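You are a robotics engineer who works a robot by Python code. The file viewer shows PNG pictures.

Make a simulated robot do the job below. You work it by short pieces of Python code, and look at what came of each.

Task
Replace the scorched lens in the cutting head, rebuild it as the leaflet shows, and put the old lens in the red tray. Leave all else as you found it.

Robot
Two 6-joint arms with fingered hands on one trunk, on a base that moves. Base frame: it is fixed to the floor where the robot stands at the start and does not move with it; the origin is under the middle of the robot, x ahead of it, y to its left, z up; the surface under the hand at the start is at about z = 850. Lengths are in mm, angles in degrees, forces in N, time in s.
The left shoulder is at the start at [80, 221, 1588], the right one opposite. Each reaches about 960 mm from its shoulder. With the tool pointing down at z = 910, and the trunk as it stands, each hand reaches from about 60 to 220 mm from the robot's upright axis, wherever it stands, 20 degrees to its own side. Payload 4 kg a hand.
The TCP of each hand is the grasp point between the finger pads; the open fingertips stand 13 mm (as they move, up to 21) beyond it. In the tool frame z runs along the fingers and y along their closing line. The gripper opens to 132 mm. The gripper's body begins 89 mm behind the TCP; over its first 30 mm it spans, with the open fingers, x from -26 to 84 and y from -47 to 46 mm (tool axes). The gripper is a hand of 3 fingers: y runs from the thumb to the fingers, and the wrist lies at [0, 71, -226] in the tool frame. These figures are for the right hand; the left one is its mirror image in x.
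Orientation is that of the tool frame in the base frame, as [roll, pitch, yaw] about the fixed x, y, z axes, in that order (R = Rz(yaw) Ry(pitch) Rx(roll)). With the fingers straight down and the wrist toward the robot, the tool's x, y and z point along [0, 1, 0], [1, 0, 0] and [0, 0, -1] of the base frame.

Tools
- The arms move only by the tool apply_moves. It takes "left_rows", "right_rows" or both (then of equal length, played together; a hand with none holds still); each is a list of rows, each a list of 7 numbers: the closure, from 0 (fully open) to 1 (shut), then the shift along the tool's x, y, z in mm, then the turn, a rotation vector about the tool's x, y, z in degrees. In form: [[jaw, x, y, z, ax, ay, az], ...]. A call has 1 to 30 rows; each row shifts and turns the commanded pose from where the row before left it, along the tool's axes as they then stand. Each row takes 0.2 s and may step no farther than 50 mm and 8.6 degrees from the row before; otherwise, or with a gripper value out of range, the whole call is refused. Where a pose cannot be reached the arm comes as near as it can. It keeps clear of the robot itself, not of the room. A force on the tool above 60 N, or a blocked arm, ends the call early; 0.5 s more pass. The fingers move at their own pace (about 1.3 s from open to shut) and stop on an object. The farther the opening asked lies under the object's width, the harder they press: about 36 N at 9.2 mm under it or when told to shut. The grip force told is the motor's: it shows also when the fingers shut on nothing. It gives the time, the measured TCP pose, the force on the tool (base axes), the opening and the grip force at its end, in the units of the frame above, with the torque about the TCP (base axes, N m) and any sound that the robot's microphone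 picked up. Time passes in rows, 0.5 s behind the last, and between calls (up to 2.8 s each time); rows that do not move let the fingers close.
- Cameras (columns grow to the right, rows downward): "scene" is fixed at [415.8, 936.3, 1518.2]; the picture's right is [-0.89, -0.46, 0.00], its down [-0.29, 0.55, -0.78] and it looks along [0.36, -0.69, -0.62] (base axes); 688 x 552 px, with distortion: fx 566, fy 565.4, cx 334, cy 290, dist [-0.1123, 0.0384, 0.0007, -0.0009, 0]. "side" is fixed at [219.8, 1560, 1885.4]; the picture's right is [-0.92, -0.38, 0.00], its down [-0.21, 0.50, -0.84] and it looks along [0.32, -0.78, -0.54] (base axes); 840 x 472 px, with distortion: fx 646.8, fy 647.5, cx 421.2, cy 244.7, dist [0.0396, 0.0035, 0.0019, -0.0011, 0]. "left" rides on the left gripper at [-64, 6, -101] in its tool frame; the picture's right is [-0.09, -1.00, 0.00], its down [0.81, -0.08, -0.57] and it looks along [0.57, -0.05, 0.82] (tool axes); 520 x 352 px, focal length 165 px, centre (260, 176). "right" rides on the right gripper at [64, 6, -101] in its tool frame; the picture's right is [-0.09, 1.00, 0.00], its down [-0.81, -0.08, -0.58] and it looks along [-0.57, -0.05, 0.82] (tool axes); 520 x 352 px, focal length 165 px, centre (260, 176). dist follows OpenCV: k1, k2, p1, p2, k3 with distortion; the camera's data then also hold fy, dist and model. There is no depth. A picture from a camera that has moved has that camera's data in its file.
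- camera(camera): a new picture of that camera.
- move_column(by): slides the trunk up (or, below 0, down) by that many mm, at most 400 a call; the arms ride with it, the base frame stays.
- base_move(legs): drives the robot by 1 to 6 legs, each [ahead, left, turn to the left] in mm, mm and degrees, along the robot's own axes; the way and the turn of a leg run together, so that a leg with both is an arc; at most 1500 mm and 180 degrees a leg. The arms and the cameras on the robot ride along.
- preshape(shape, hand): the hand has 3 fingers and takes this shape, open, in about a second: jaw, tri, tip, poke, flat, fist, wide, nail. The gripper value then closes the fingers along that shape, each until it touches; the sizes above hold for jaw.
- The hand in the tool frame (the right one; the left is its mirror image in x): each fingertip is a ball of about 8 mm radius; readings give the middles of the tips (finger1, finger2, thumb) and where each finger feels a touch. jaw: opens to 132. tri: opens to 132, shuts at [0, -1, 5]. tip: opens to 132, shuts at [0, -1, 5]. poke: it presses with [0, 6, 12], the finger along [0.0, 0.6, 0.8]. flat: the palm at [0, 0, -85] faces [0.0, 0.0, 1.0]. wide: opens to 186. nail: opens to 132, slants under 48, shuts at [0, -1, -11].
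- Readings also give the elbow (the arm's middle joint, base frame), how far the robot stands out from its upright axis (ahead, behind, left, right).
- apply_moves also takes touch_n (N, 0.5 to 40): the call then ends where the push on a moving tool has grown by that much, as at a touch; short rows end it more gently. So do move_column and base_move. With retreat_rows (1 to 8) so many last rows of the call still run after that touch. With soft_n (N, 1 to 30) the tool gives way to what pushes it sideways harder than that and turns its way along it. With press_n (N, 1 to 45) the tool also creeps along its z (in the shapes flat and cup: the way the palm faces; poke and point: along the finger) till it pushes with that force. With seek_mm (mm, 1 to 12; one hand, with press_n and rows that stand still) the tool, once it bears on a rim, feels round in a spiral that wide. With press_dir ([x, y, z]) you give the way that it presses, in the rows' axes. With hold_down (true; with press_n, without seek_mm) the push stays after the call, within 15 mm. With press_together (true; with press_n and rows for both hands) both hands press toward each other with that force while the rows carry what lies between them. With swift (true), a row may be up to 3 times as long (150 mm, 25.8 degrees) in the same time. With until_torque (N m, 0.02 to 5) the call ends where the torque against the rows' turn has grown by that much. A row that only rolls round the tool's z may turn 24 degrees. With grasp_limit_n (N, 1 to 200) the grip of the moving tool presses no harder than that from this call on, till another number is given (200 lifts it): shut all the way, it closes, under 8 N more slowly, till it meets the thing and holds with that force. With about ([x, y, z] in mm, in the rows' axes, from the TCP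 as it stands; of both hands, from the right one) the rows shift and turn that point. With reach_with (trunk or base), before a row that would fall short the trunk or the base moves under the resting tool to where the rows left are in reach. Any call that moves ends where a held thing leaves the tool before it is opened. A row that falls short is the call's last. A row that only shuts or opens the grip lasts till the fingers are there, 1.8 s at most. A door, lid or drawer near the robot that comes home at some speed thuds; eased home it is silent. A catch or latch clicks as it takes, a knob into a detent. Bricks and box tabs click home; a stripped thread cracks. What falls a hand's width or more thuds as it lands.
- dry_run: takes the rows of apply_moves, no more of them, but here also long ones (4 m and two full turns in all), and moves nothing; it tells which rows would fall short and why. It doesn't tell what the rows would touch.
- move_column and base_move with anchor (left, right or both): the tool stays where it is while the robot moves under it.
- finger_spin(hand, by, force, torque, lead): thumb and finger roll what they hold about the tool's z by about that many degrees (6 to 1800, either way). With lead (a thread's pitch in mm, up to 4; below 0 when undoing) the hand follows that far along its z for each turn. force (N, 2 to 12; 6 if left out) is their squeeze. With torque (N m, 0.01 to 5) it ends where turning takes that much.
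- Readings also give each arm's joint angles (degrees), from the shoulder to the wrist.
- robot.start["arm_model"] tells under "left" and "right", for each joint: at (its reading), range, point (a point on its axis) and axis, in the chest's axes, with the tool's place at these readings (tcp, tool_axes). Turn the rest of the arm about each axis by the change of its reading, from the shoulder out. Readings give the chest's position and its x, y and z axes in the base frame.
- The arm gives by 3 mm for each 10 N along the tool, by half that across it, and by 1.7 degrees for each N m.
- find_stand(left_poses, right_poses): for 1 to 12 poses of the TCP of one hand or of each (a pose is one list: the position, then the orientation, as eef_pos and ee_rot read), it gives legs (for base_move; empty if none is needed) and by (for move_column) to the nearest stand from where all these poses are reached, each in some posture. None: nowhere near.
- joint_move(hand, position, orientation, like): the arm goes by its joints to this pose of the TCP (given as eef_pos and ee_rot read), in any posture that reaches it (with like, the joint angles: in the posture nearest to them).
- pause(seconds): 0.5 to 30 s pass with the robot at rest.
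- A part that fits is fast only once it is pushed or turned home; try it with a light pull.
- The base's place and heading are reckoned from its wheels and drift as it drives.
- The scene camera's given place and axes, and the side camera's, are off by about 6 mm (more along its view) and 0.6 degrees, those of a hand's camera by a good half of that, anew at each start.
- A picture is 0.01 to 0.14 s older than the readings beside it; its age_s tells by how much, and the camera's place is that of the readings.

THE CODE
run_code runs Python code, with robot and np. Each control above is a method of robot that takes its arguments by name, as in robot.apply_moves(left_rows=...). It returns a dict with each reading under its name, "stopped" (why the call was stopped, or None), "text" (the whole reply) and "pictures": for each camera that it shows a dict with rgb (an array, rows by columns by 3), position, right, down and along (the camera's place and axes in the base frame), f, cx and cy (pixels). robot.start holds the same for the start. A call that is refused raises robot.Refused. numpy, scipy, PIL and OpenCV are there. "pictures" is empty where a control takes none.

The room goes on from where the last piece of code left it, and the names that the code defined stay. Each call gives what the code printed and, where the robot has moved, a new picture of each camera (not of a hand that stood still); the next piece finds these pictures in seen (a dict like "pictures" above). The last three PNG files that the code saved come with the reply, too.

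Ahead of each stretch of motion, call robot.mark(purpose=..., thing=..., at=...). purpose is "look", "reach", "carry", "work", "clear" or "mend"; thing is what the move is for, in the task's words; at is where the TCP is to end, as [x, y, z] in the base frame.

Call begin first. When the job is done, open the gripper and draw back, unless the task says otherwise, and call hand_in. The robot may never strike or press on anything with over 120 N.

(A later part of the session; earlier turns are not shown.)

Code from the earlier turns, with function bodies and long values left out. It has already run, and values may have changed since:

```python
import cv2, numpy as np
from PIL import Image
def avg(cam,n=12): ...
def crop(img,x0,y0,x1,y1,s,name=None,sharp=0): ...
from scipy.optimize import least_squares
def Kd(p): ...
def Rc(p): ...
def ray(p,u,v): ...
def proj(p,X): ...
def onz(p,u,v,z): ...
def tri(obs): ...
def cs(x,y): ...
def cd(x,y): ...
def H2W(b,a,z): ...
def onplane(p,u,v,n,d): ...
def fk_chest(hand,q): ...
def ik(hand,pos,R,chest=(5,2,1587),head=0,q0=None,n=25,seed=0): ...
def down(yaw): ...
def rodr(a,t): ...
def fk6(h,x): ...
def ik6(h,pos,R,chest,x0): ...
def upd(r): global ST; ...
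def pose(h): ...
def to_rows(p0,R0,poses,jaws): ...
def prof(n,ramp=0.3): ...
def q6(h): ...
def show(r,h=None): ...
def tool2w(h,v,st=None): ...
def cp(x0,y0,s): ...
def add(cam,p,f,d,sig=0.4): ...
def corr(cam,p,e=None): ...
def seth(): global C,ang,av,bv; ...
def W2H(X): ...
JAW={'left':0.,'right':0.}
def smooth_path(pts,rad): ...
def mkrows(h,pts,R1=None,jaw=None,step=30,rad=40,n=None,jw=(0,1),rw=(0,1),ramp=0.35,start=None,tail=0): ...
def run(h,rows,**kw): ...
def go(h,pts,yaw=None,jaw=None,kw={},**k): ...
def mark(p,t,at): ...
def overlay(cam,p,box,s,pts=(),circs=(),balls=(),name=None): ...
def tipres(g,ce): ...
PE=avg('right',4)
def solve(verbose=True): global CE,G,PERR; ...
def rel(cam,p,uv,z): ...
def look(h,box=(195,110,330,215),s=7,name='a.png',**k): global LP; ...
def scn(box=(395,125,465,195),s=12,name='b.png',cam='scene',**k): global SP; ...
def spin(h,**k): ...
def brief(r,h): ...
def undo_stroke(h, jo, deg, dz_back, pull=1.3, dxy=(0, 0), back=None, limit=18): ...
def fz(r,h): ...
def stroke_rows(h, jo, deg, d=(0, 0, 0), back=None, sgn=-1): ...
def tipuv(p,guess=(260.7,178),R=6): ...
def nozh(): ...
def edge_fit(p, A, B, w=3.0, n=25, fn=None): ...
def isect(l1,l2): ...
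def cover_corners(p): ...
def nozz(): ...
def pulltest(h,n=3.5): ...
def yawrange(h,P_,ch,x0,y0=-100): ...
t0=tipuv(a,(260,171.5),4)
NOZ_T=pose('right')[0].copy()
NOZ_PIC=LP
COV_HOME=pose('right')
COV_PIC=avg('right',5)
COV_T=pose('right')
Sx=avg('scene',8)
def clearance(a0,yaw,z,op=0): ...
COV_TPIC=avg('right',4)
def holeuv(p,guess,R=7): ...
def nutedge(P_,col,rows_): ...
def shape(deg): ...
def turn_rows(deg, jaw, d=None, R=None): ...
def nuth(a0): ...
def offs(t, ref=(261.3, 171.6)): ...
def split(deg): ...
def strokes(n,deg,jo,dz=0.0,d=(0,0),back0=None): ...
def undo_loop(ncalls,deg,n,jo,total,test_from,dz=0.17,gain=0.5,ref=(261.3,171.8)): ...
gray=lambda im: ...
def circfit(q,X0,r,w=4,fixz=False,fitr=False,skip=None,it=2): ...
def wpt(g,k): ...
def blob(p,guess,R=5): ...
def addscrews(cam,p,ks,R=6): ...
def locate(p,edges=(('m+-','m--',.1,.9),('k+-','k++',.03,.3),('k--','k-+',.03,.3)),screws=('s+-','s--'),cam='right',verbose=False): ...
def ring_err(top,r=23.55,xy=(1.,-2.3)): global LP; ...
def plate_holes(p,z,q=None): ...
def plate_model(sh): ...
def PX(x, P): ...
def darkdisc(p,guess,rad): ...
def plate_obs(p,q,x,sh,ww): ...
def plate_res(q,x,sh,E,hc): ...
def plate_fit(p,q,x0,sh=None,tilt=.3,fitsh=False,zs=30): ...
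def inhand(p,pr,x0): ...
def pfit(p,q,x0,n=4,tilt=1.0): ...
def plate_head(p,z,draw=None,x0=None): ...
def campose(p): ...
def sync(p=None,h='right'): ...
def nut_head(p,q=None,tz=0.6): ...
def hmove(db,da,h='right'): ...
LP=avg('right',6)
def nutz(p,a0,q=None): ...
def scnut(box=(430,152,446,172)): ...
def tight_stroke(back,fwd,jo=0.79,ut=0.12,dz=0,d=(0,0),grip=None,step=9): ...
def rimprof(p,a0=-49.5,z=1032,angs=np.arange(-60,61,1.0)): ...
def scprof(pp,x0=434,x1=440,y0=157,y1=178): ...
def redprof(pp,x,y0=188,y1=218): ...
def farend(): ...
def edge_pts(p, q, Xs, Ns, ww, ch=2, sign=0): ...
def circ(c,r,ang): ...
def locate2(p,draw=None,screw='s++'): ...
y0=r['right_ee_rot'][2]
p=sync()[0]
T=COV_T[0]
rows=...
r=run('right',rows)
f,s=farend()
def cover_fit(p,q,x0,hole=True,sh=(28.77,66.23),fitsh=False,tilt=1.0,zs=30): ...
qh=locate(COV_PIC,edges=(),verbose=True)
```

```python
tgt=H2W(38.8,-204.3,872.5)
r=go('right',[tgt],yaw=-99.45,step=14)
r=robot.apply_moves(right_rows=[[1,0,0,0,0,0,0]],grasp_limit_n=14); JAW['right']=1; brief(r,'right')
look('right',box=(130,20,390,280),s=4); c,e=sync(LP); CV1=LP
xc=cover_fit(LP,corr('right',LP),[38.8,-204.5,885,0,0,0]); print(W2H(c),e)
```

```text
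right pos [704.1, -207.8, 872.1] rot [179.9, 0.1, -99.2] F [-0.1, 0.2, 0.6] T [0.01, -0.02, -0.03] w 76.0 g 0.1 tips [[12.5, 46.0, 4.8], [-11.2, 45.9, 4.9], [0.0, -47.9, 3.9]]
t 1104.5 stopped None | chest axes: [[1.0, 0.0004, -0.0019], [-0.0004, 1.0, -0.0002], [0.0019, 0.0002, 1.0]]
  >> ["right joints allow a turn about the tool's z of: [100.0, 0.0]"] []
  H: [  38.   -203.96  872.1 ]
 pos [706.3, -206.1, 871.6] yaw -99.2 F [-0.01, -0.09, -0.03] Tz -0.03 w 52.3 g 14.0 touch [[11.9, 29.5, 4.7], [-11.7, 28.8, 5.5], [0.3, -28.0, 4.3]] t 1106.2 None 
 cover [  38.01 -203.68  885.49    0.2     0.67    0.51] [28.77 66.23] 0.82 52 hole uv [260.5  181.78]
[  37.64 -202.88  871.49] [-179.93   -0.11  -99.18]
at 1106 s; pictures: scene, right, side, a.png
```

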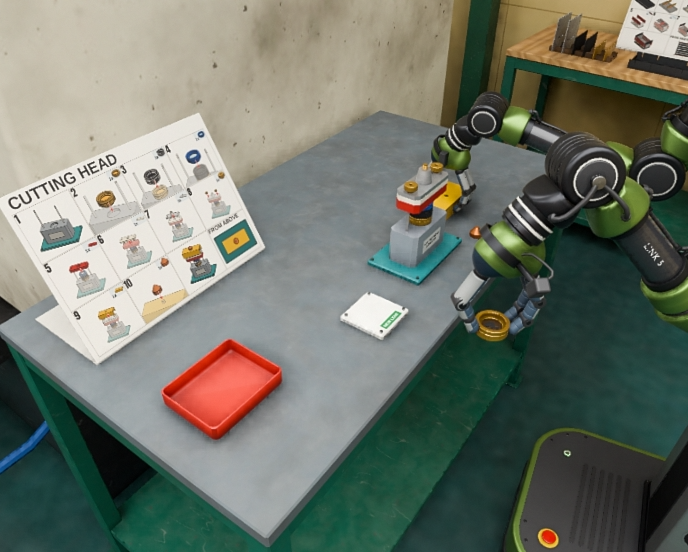

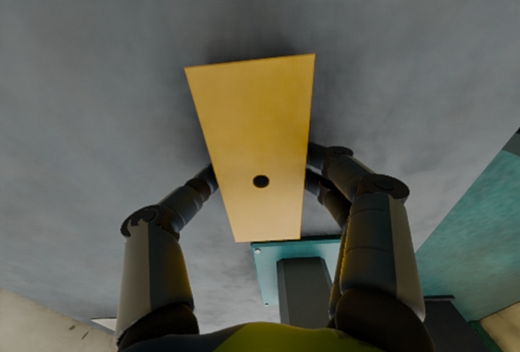

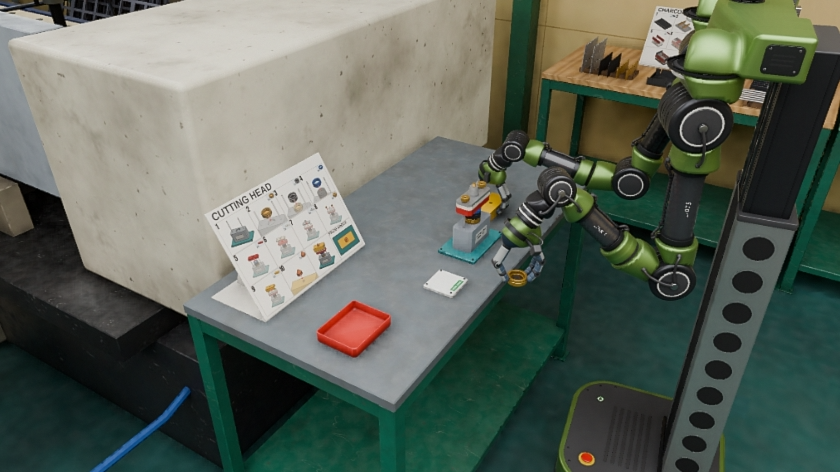

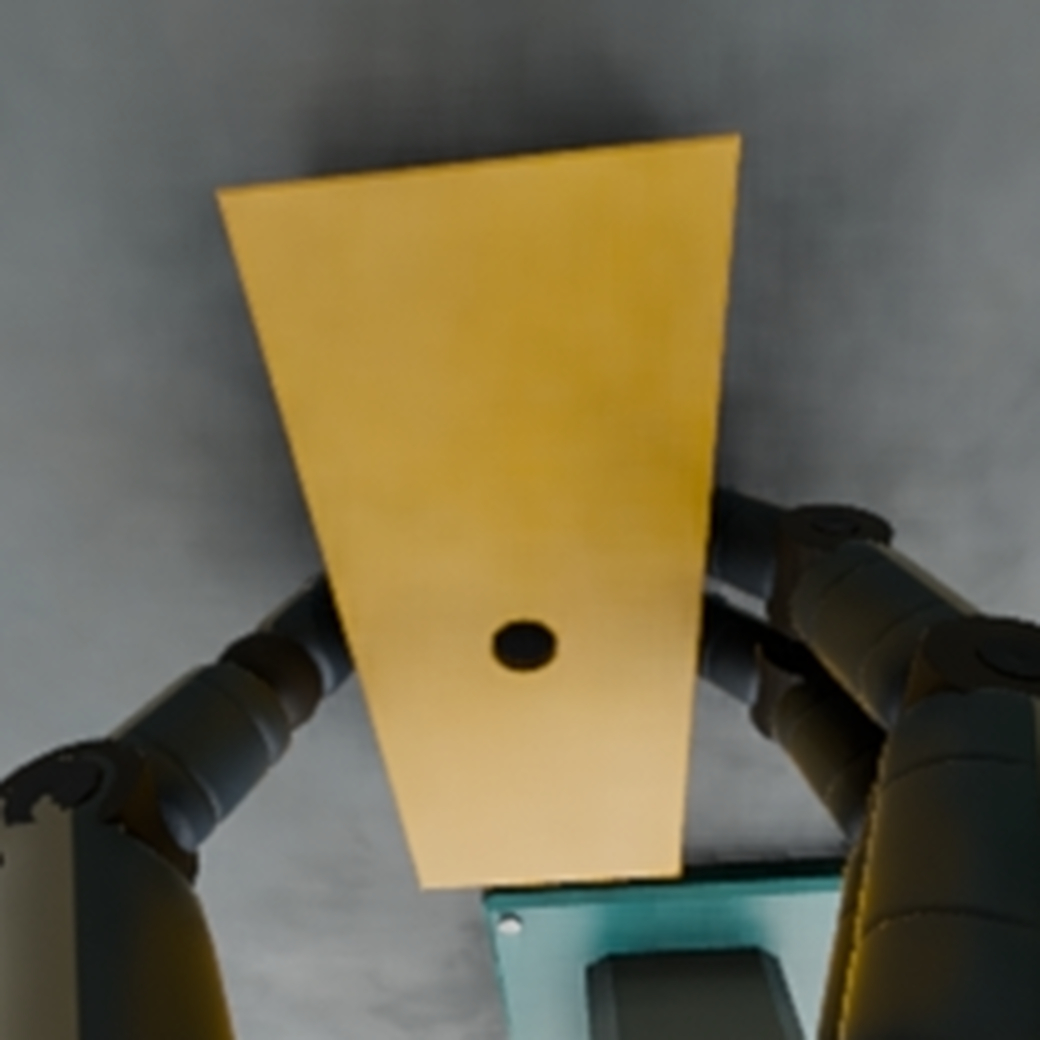

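```python
tg=H2W(-0.4,0.6,1047)
mark('carry','yellow cover',[tg[0],tg[1],1033])
p,R=pose('right')
rows=mkrows('right',[[p[0],p[1],985],H2W(10,-150,1084),[tg[0],tg[1],1084],tg],down(-99.5),step=28,rad=24)
print(len(rows)); r=run('right',rows)
look('right',box=(130,20,390,280),s=4); c,e=sync(LP); print(W2H(c),e)
q=locate(LP,edges=(),verbose=True); xc=cover_fit(LP,q,[0,0,c[2]+14,0,0,0])
scn(box=(385,135,465,215),s=11)
```

```text
21
right pos [701.0, 2.6, 1046.2] rot [-179.4, -0.2, -99.8] F [0.4, 0.0, -2.1] T [-0.02, 0.04, -0.02] w 51.7 g 13.9 tips [[11.8, 35.5, 5.0], [-13.2, 34.5, 4.2], [-0.2, -34.4, 3.7]]
t 1110.8 stopped None | chest axes: [[1.0, 0.0004, -0.0022], [-0.0004, 1.0, -0.0008], [0.0022, 0.0008, 1.0]]
  >> ["right joints allow a turn about the tool's z of: [50.0, -20.0]"] ['right_touch: [[12.3, 28.7, 4.9], [-11.7, 29.1, 5.1], [0.5, -27.2, 3.7]]']
  H: [  -0.11    2.98 1046.2 ]
[  -1.19    0.52 1045.87] [-179.31   -0.45  -99.77]
locate [-0.42, 0.86, 0.73, 0.05, 0.03, -0.01] rms 0.37
 cover [  -0.17    0.92 1059.15   -0.45   -0.65    0.03] [28.77 66.23] 0.89 52 hole uv [260.18 181.14]
at 1111 s; pictures: scene, right, side, a.png, b.png
```

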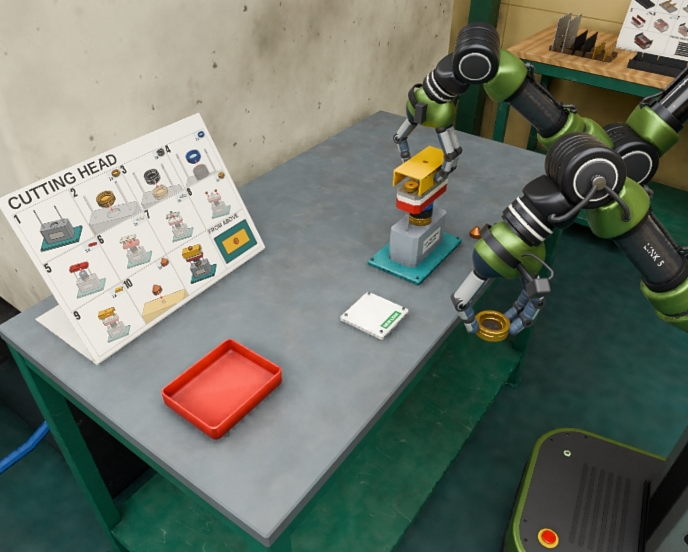

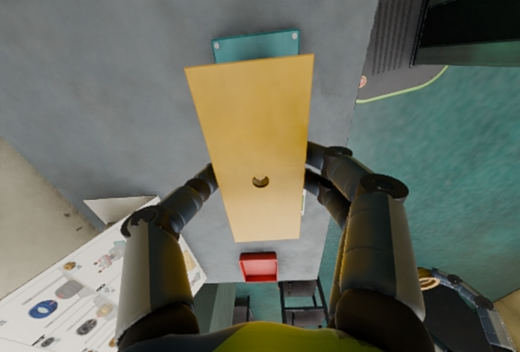

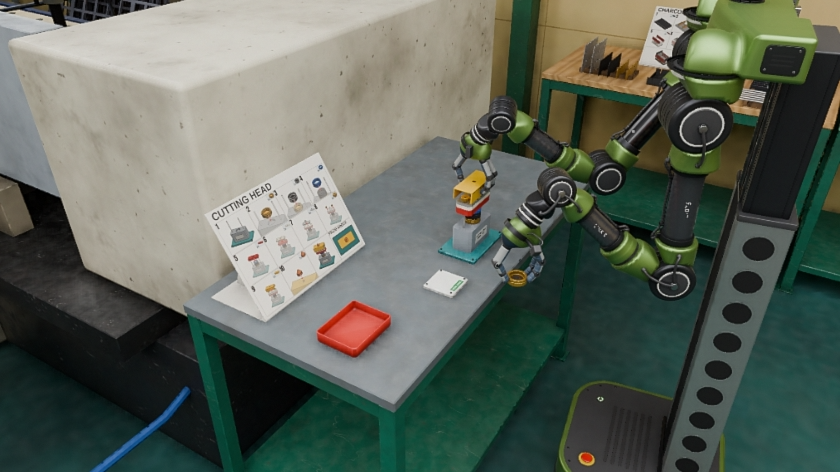

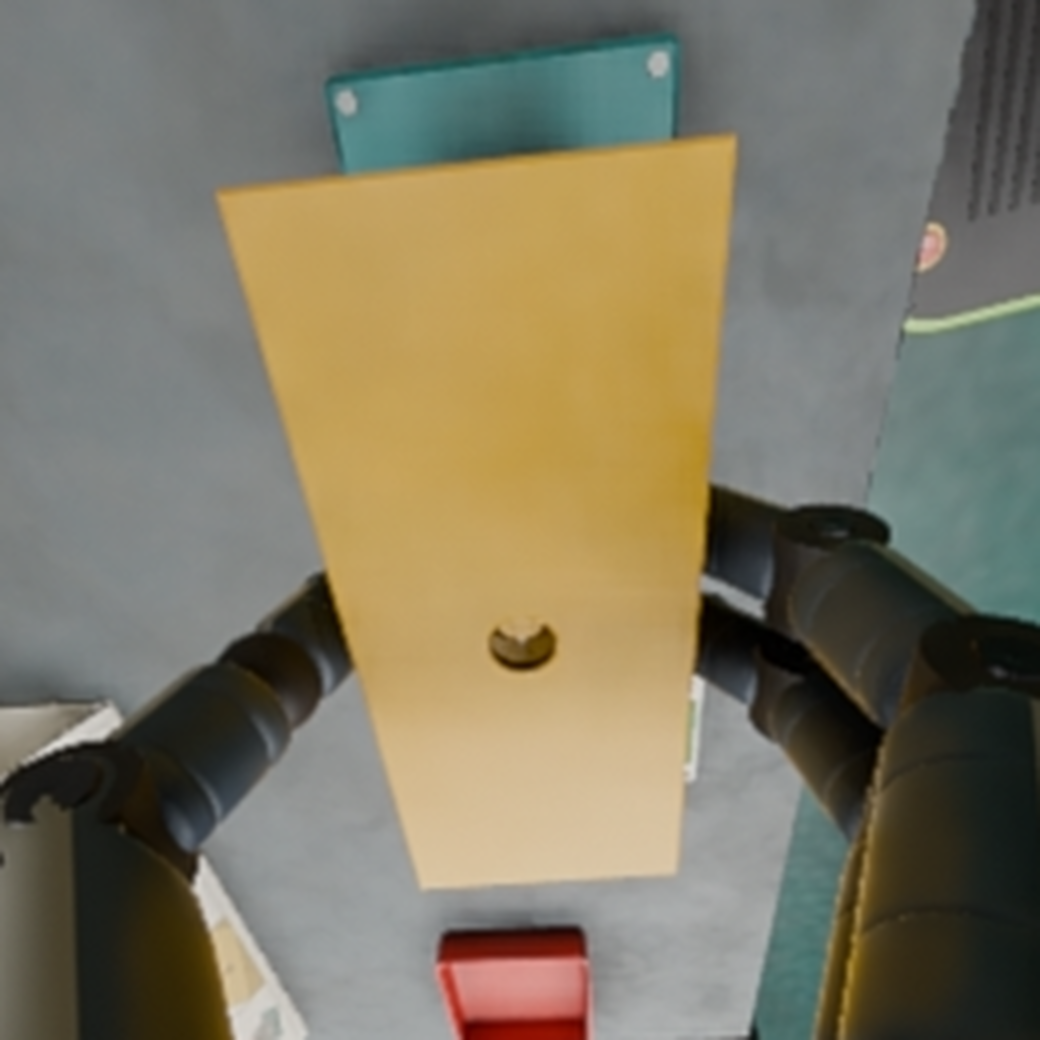

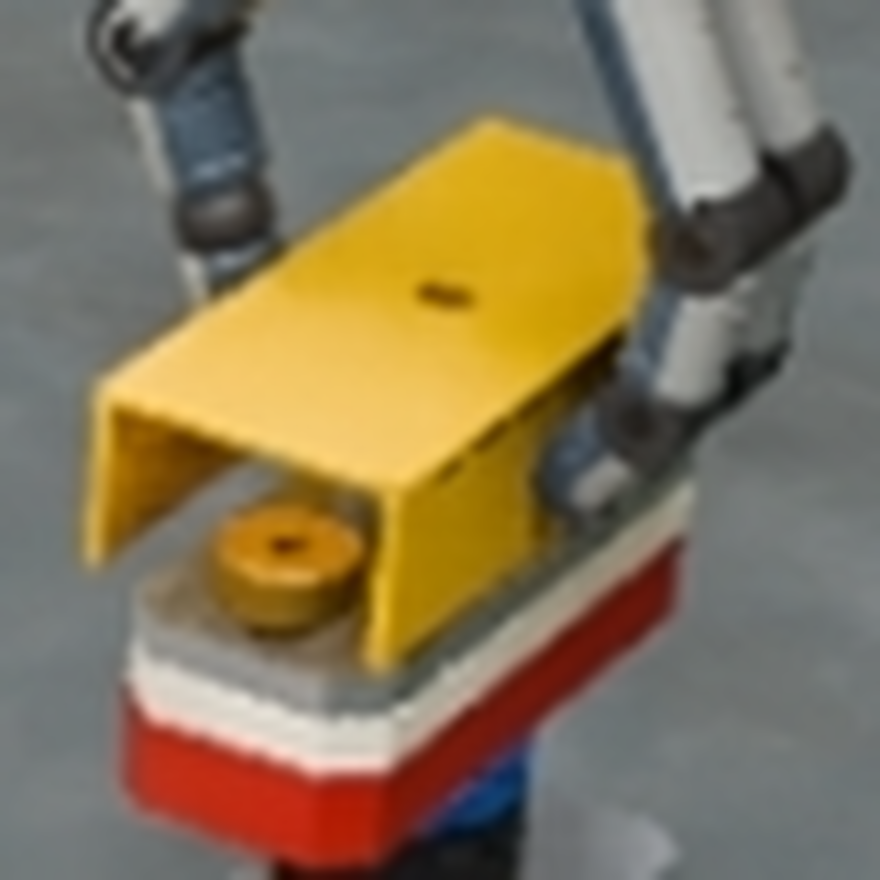

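```python
d=hmove(0,-1.2)
rows=[[1,d[0],d[1],1.0,0,0,-0.15]]+[[1,0,0,1.2,0,0,0]]*3+[[1,0,0,1.5,0,0,0]]*4+[[1,0,0,1.0,0,0,0]]*5
r=robot.apply_moves(right_rows=rows,touch_n=4.5); brief(r,'right')
look('right',box=(130,20,390,280),s=4); c,e=sync(LP); print(W2H(c),e)
q=locate(LP,edges=(),verbose=True); xc=cover_fit(LP,q,[0,0,c[2]+14,0,0,0])
scn(box=(385,140,465,220),s=11)
Image.fromarray(np.hstack([crop(pp['rgb'],240,162,280,202,14) for pp in (COV_PIC,LP)])).save('c.png')
```

```text
pos [700.8, 0.8, 1034.3] yaw -99.8 F [-0.4, -0.4, 1.2] Tz -0.03 w 51.8 g 14.2 touch [[12.0, 27.8, 5.2], [-12.0, 28.3, 5.2], [-0.8, -28.1, 3.8]] t 1114.0 stopped in row 13 (right hand): the force on the tool changed by as much as was asked; the commanded pose now lies on the row's line, as far along as the tool got 
[  -0.75    0.16 1032.15] [-179.38   -0.38  -99.73]
locate [-0.54, 0.85, -0.56, 0.01, 0.03, 0.0] rms 0.37
 cover [   0.28   -0.35 1046.52   -0.48   -0.91    0.15] [28.77 66.23] 0.97 52 hole uv [260.24 181.12]
at 1114 s; pictures: scene, right, side, a.png, b.png, c.png
```

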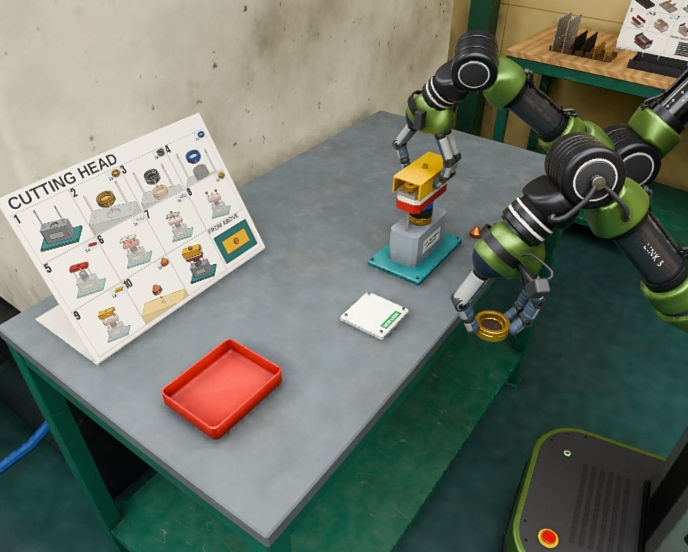

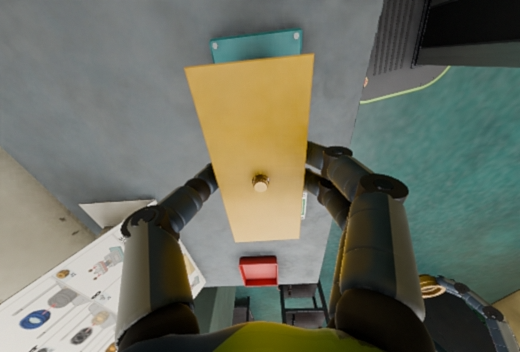

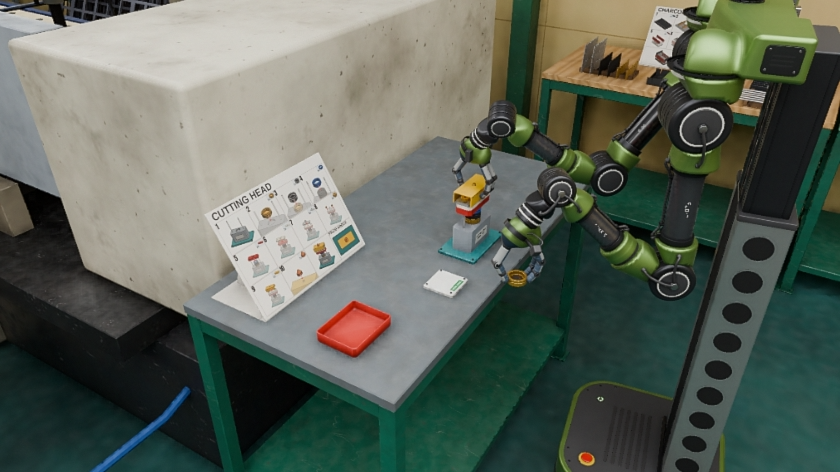

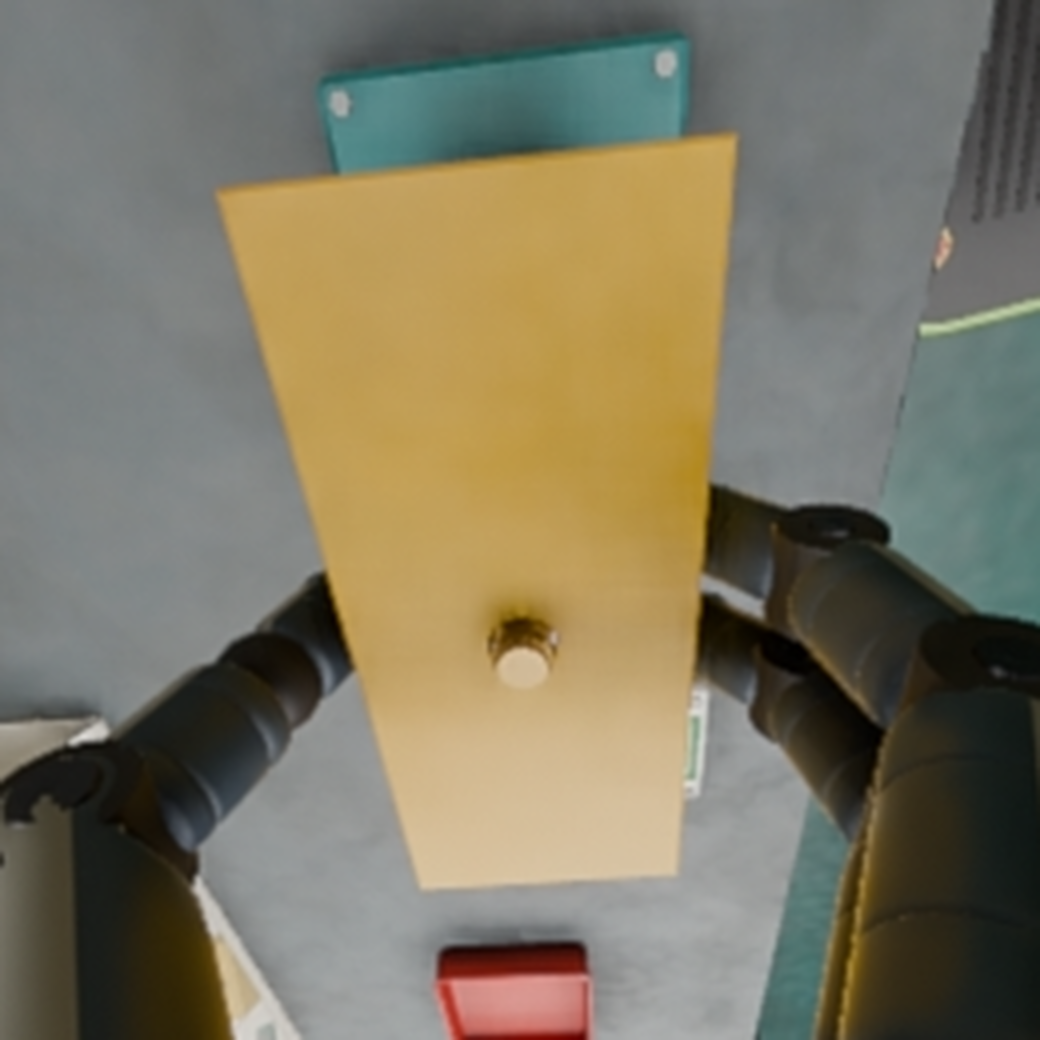

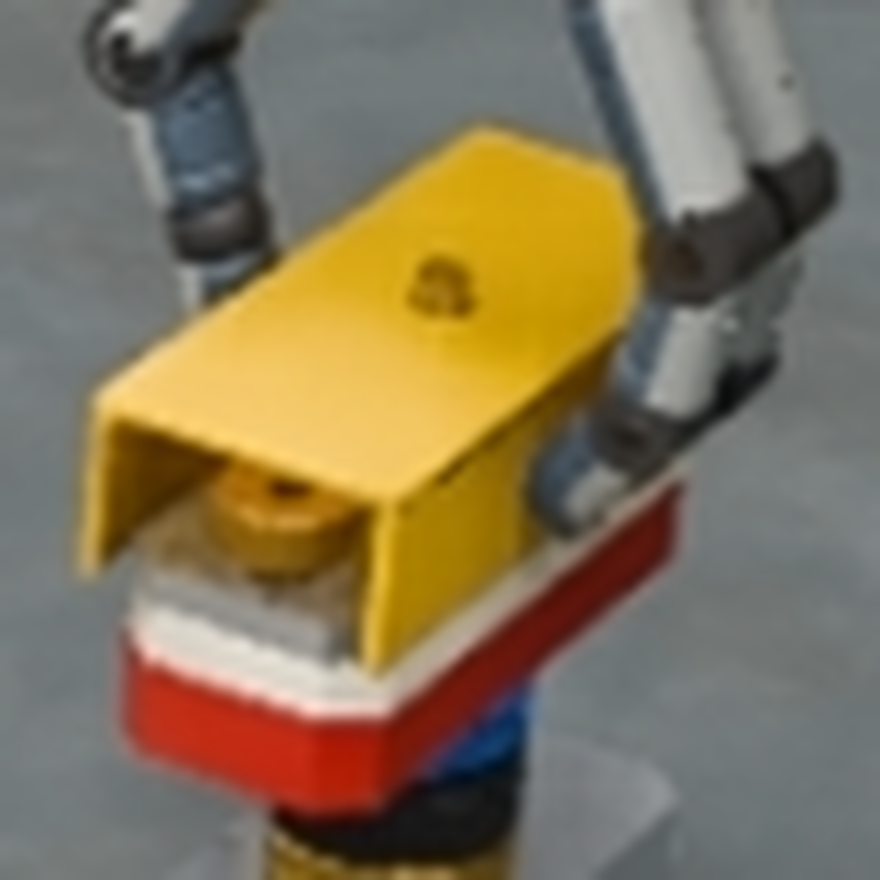

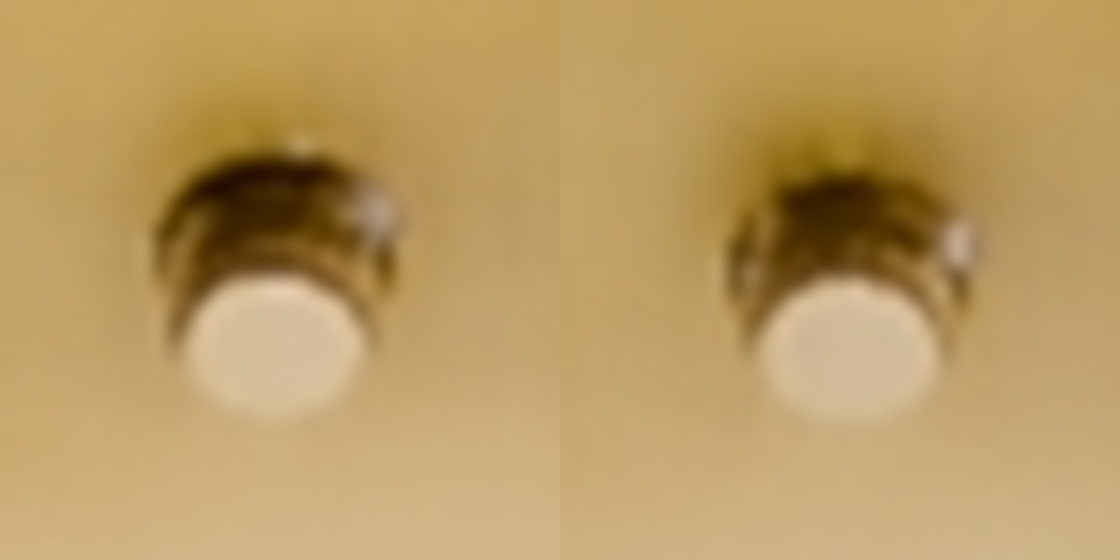

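```python
p=sync()[0]
mark('clear','yellow cover',[p[0],p[1],1075])
r=robot.apply_moves(right_rows=[[0.45,0,0,0,0,0,0]]); JAW['right']=0.45; brief(r,'right')
CV2=avg('right',5); q=locate(CV2,edges=()); xc=cover_fit(CV2,q,[0,0,1047,0,0,0])
p=sync(CV2)[0]; T=NOZ_T[0]
mark('reach','nozzle',[T[0],T[1],864.7])
rows=mkrows('right',[[p[0],p[1],1080],[T[0]+8,T[1]+12,1080],[T[0],T[1],1000],[T[0],T[1],895]],down(-100),jaw=0.68,step=32,rad=24,jw=(0.5,0.85))
print(len(rows)); r=run('right',rows)
look('right',box=(200,100,320,220),s=8); print(sync(LP))
q=corr('right',LP)
print(circfit(q,np.array([T[0],T[1],859.5]),13.75,w=4,it=3,fixz=True))
q0=corr('right',NOZ_PIC); t0=tipuv(NOZ_PIC,(260,171)); print(t0,onz(q0,*t0,872.2),campose(NOZ_PIC))
Image.fromarray(np.hstack([crop(pp['rgb'],230,140,290,200,10) for pp in (NOZ_PIC,PE)])).save('c.png')
scn(box=(385,140,465,220),s=11)
```

```text
pos [700.8, 1.0, 1034.3] yaw -99.8 F [-0.05, 0.0, 0.11] Tz 0.01 w 72.9 g 0.0 touch None t 1115.2 None 
 cover [   0.32   -0.41 1046.07   -0.38   -0.18    0.28] [28.77 66.23] 0.56 52 hole uv [259.93 180.7 ]
Traceback (most recent call last):
  File "code142", line 6, in <module>
    mark('reach','nozzle',[T[0],T[1],864.7])
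                           ~^^^
IndexError: invalid index to scalar variable.
at 1115 s; pictures: scene, right, side
```

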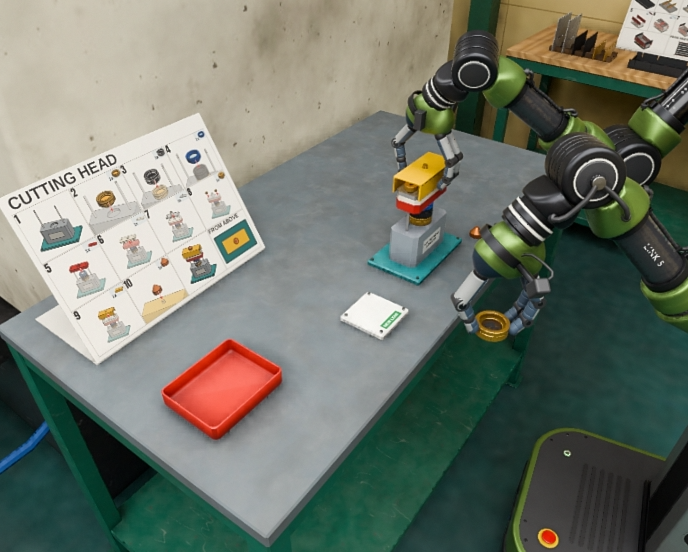

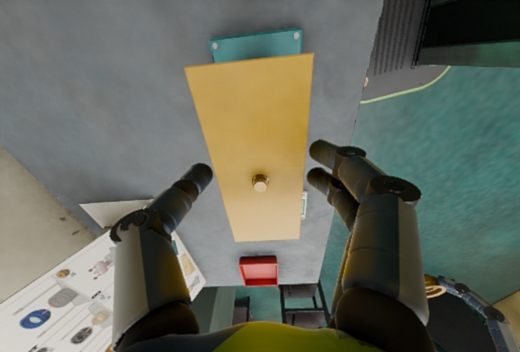

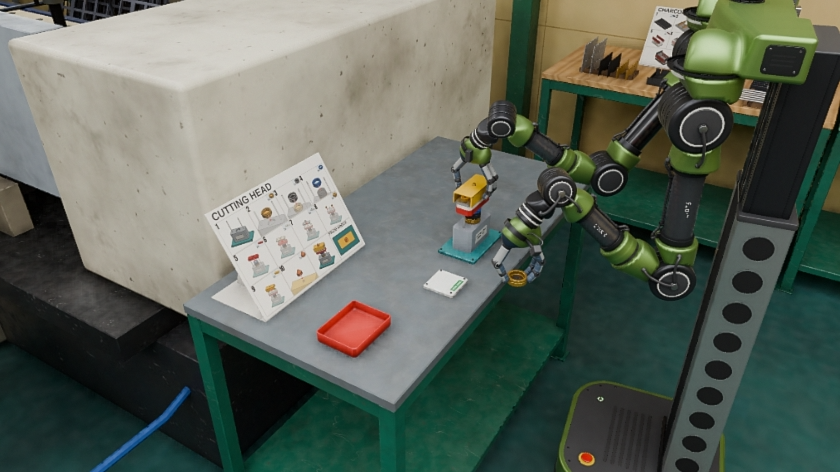

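```python
p=sync()[0]; T=np.array(NOZ_T)
mark('reach','nozzle',[T[0],T[1],864.7])
rows=mkrows('right',[[p[0],p[1],1080],[T[0]+4,T[1]+4,1080],[T[0],T[1],1000],[T[0],T[1],895]],down(-100),jaw=0.68,step=32,rad=24,jw=(0.5,0.85))
print(len(rows)); r=run('right',rows)
look('right',box=(200,100,320,220),s=8); print(sync(LP))
q=corr('right',LP)
print(circfit(q,np.array([T[0],T[1],859.5]),13.75,w=4,it=3,fixz=True))
q0=corr('right',NOZ_PIC); t0=tipuv(NOZ_PIC,(260,171)); print(t0,onz(q0,*t0,872.2),campose(NOZ_PIC))
g=proj(q,[T[0],T[1],872.2])[0]; t=tipuv(LP,g); print(g,t,onz(q,*t,872.2))
Image.fromarray(np.hstack([crop(pp['rgb'],230,140,290,200,10) for pp in (NOZ_PIC,PE)])).save('c.png')
scn(box=(385,140,465,220),s=11)
```

```text
17
right pos [608.8, -125.3, 896.1] rot [179.9, -0.1, -99.6] F [0.0, 0.9, 0.1] T [0.02, 0.02, -0.01] w 42.8 g 0.0 tips [[11.4, 28.6, 5.0], [-12.0, 29.2, 4.6], [0.5, -29.9, 4.1]]
t 1119.1 stopped None | chest axes: [[1.0, 0.0004, -0.0016], [-0.0004, 1.0, -0.0004], [0.0016, 0.0004, 1.0]]
  >> ["right joints allow a turn about the tool's z of: [70.0, -10.0]"] []
  H: [ -69.71 -138.49  896.1 ]
(array([ 607.26, -127.04,  896.26]), array([-179.93,   -0.22,  -99.71]))
(array([ 607.13, -126.48,  859.5 ]), 13.75, 1.0746268076874665, 60)
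[259.95 170.91] [ 607.51 -126.49  872.2 ] (array([ 606.83, -126.25,  872.31]), array([-179.6 ,   -0.12,  -99.67]))
[260.25 156.75] [258.74 160.5 ] [ 610.12 -122.79  872.2 ]
at 1119 s; pictures: scene, right, side, a.png, c.png, b.png
```

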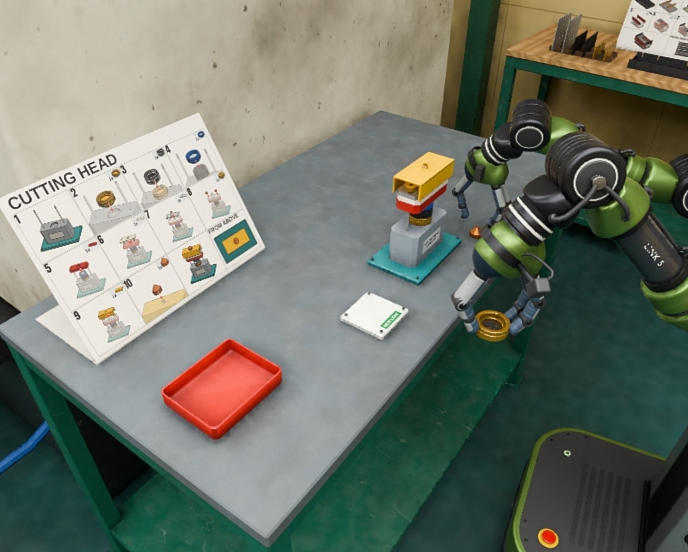

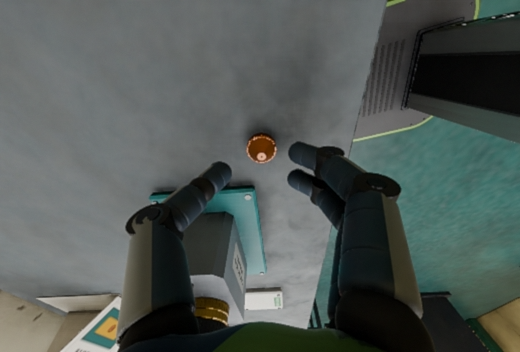

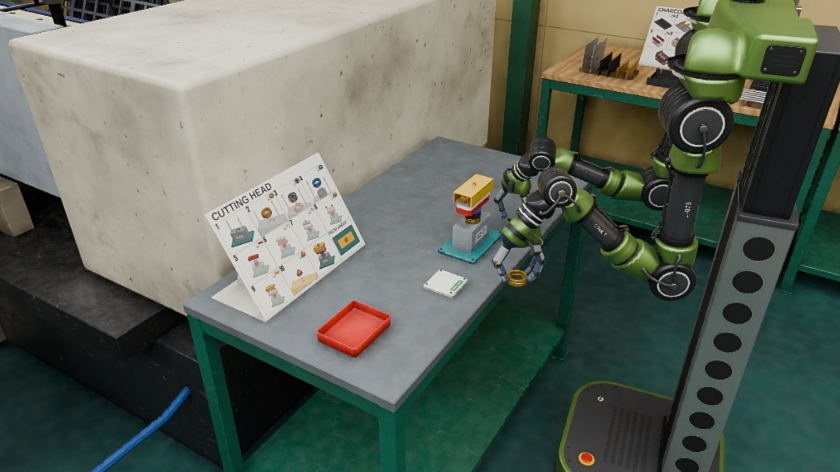

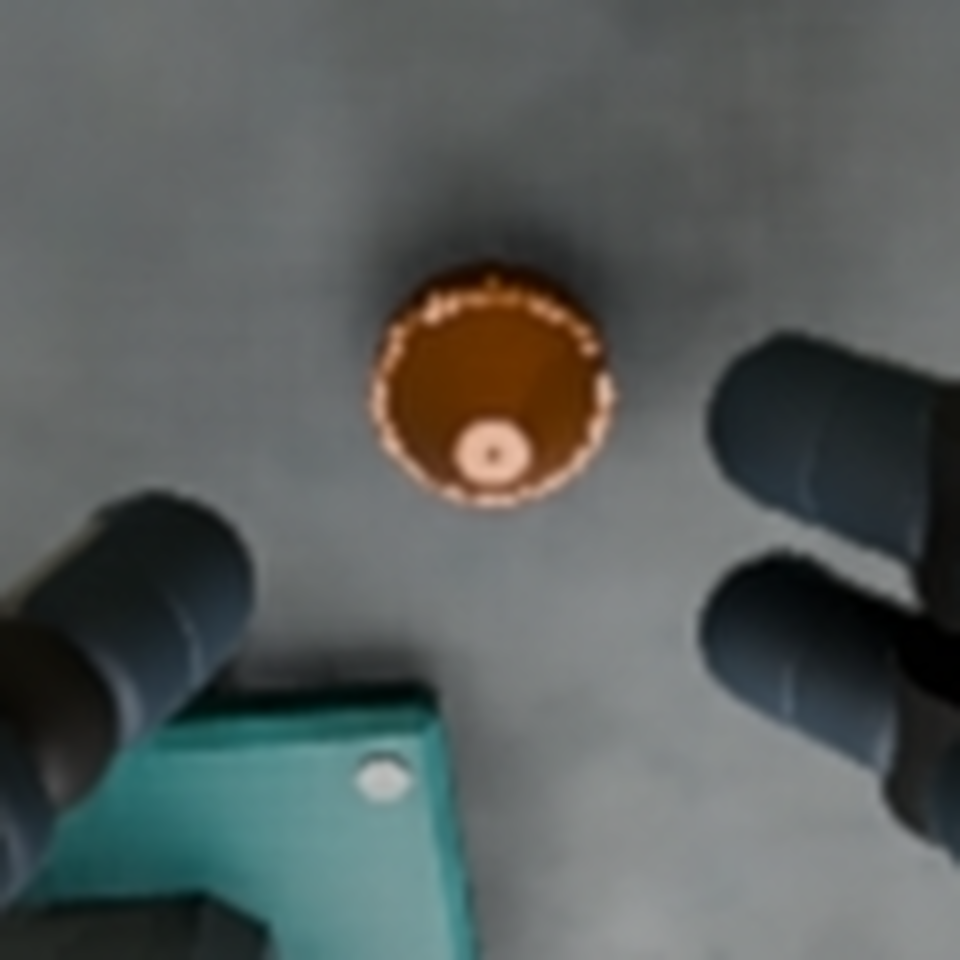

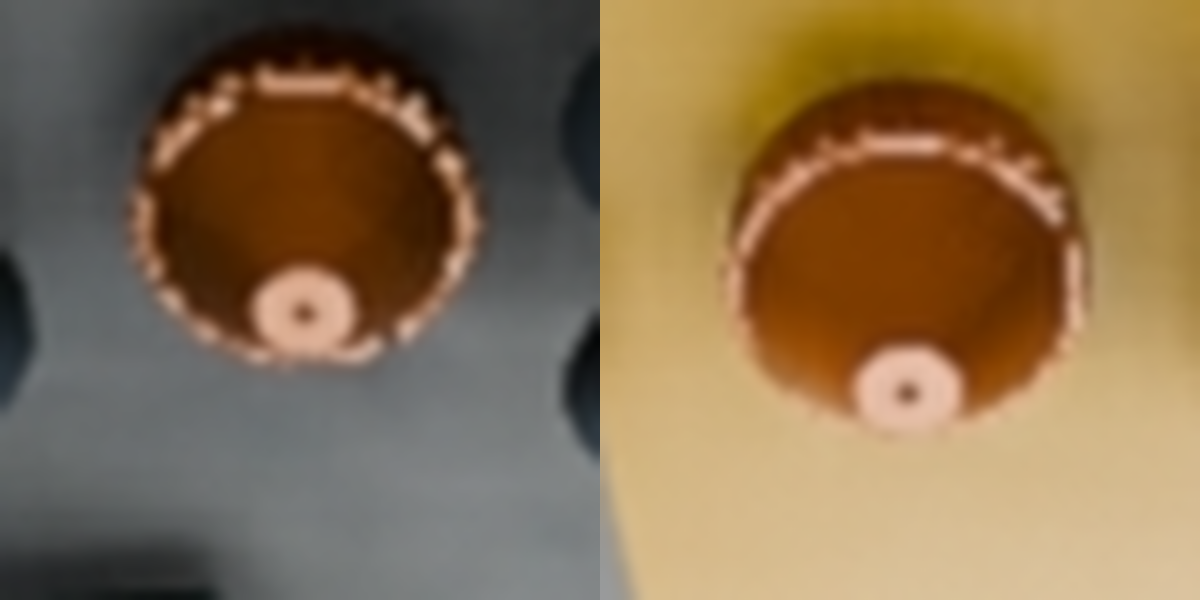

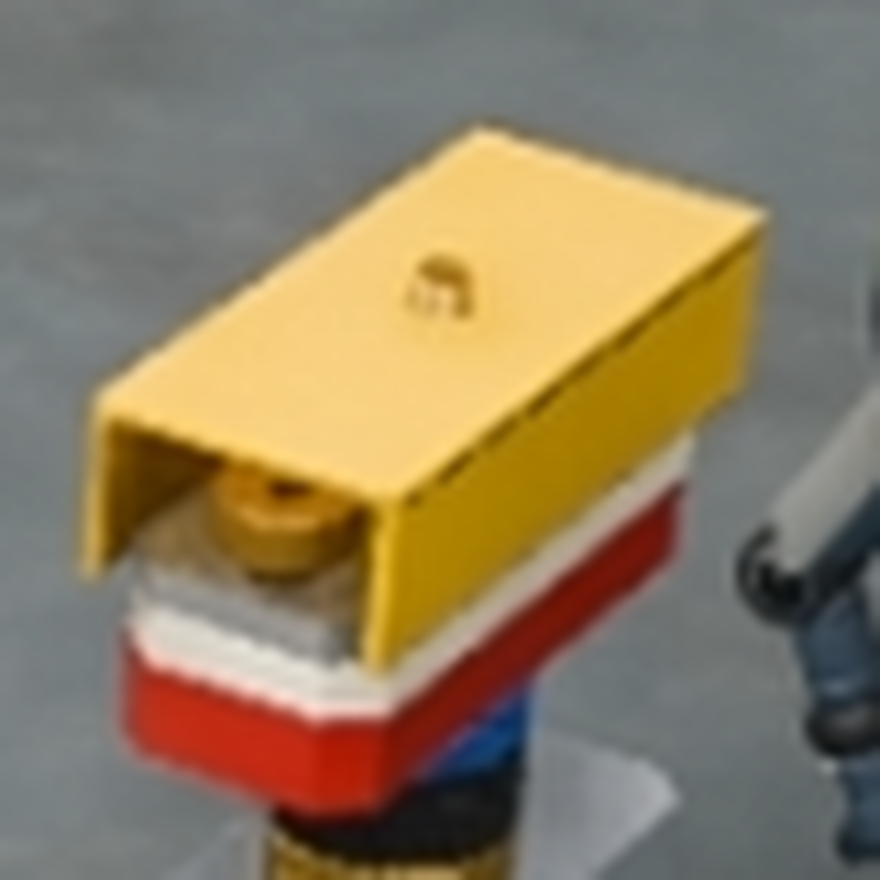

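```python
rows=[[0.70,0,0,5,0,0,0],[0.72,-0.2,0,9,0,0,0],[0.73,-0.2,0,8,0,0,0],[0.74,0,0,5,0,0,0],[0.74,0,0,2.5,0,0,0],[0.74,0,0,1.2,0,0,0]]
r=robot.apply_moves(right_rows=rows); JAW['right']=0.74; brief(r,'right')
p=avg('right',5); c=sync(p)[0]; t=tipuv(p,(260.5,178),4); print(c,t)
Image.fromarray(crop(p['rgb'],215,130,305,210,10)).save('a.png')
```

```text
pos [608.5, -127.3, 866.2] yaw -99.6 F [0.3, 0.9, 0.5] Tz 0.01 w 36.2 g 0.0 touch None t 1120.7 None 
[ 608.95 -127.86  865.34] [263.01 177.45]
at 1121 s; pictures: scene, right, side, a.png
```

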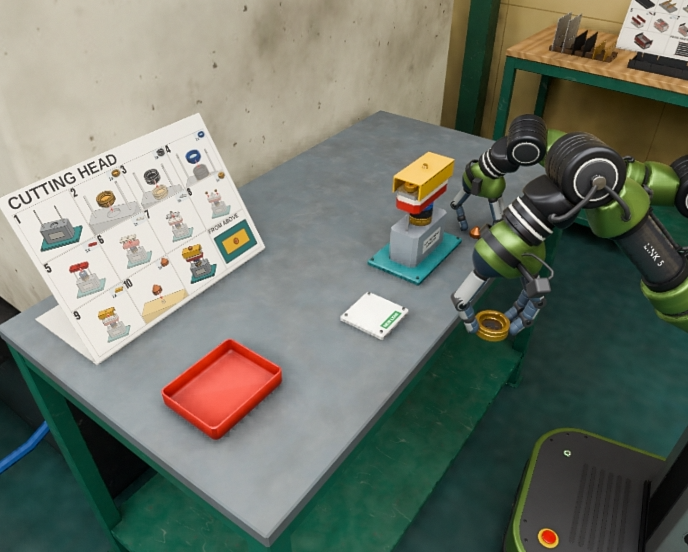

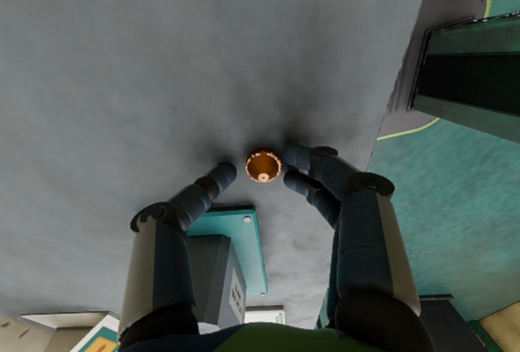

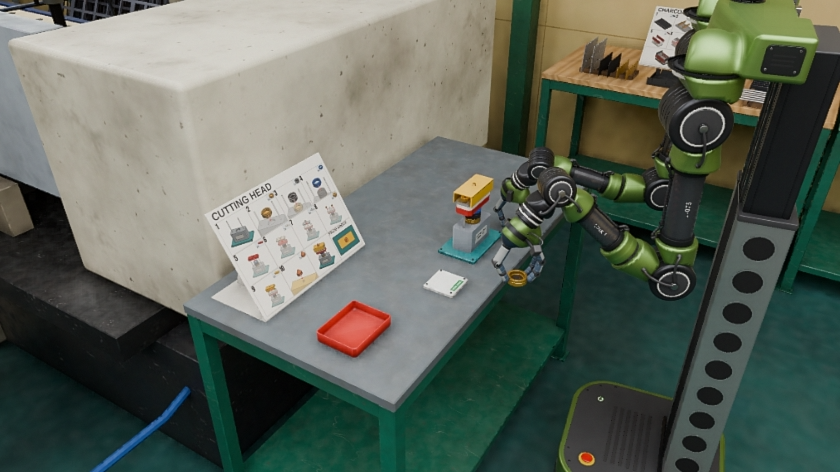

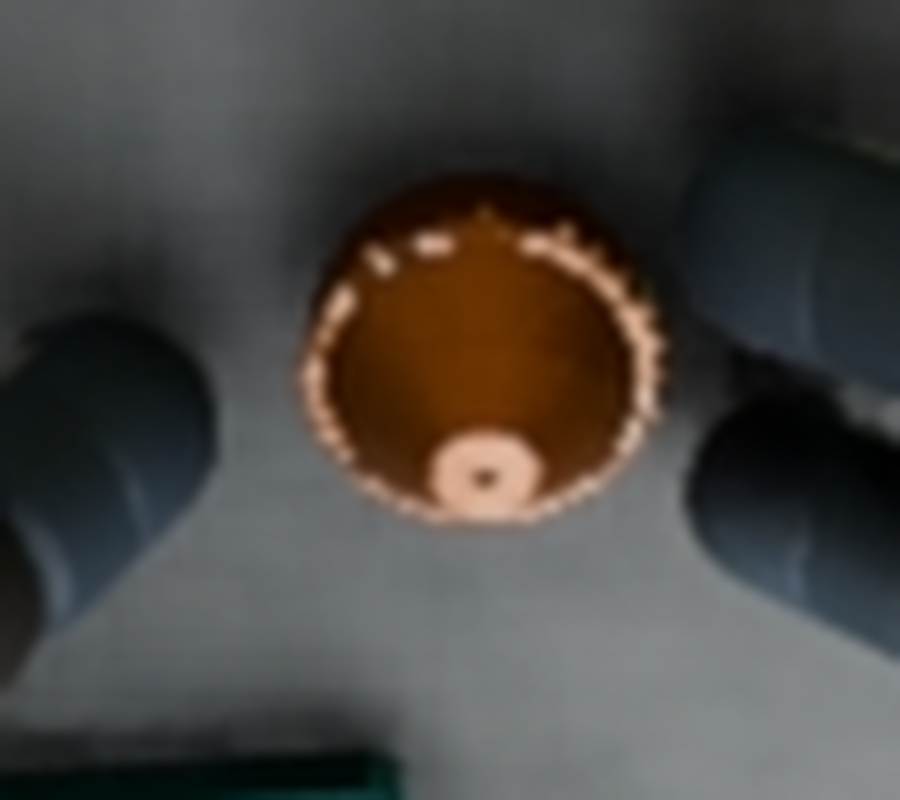

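```python
r=robot.apply_moves(right_rows=[[0.74,0.2,1.3,0.8,0,0,0],[1,0,0,0,0,0,0],[1,0,0,0,0,0,0]],grasp_limit_n=10); JAW['right']=1; brief(r,'right')
Z1=avg('right',5); c=sync(Z1)[0]; t=tipuv(Z1,(261,178),4); print(c,t)
Image.fromarray(crop(Z1['rgb'],215,130,305,210,10)).save('a.png')
```

```text
pos [608.7, -125.0, 866.2] yaw -99.6 F [0.23, 0.08, 0.28] Tz 0.02 w 19.7 g 10.1 touch [[7.2, 12.6, 5.2], [-6.9, 13.2, 4.1], [-0.6, -9.7, 5.5]] t 1122.4 None 
[ 606.15 -127.44  865.  ] [262.64 177.82]
at 1122 s; pictures: scene, right, side, a.png
```

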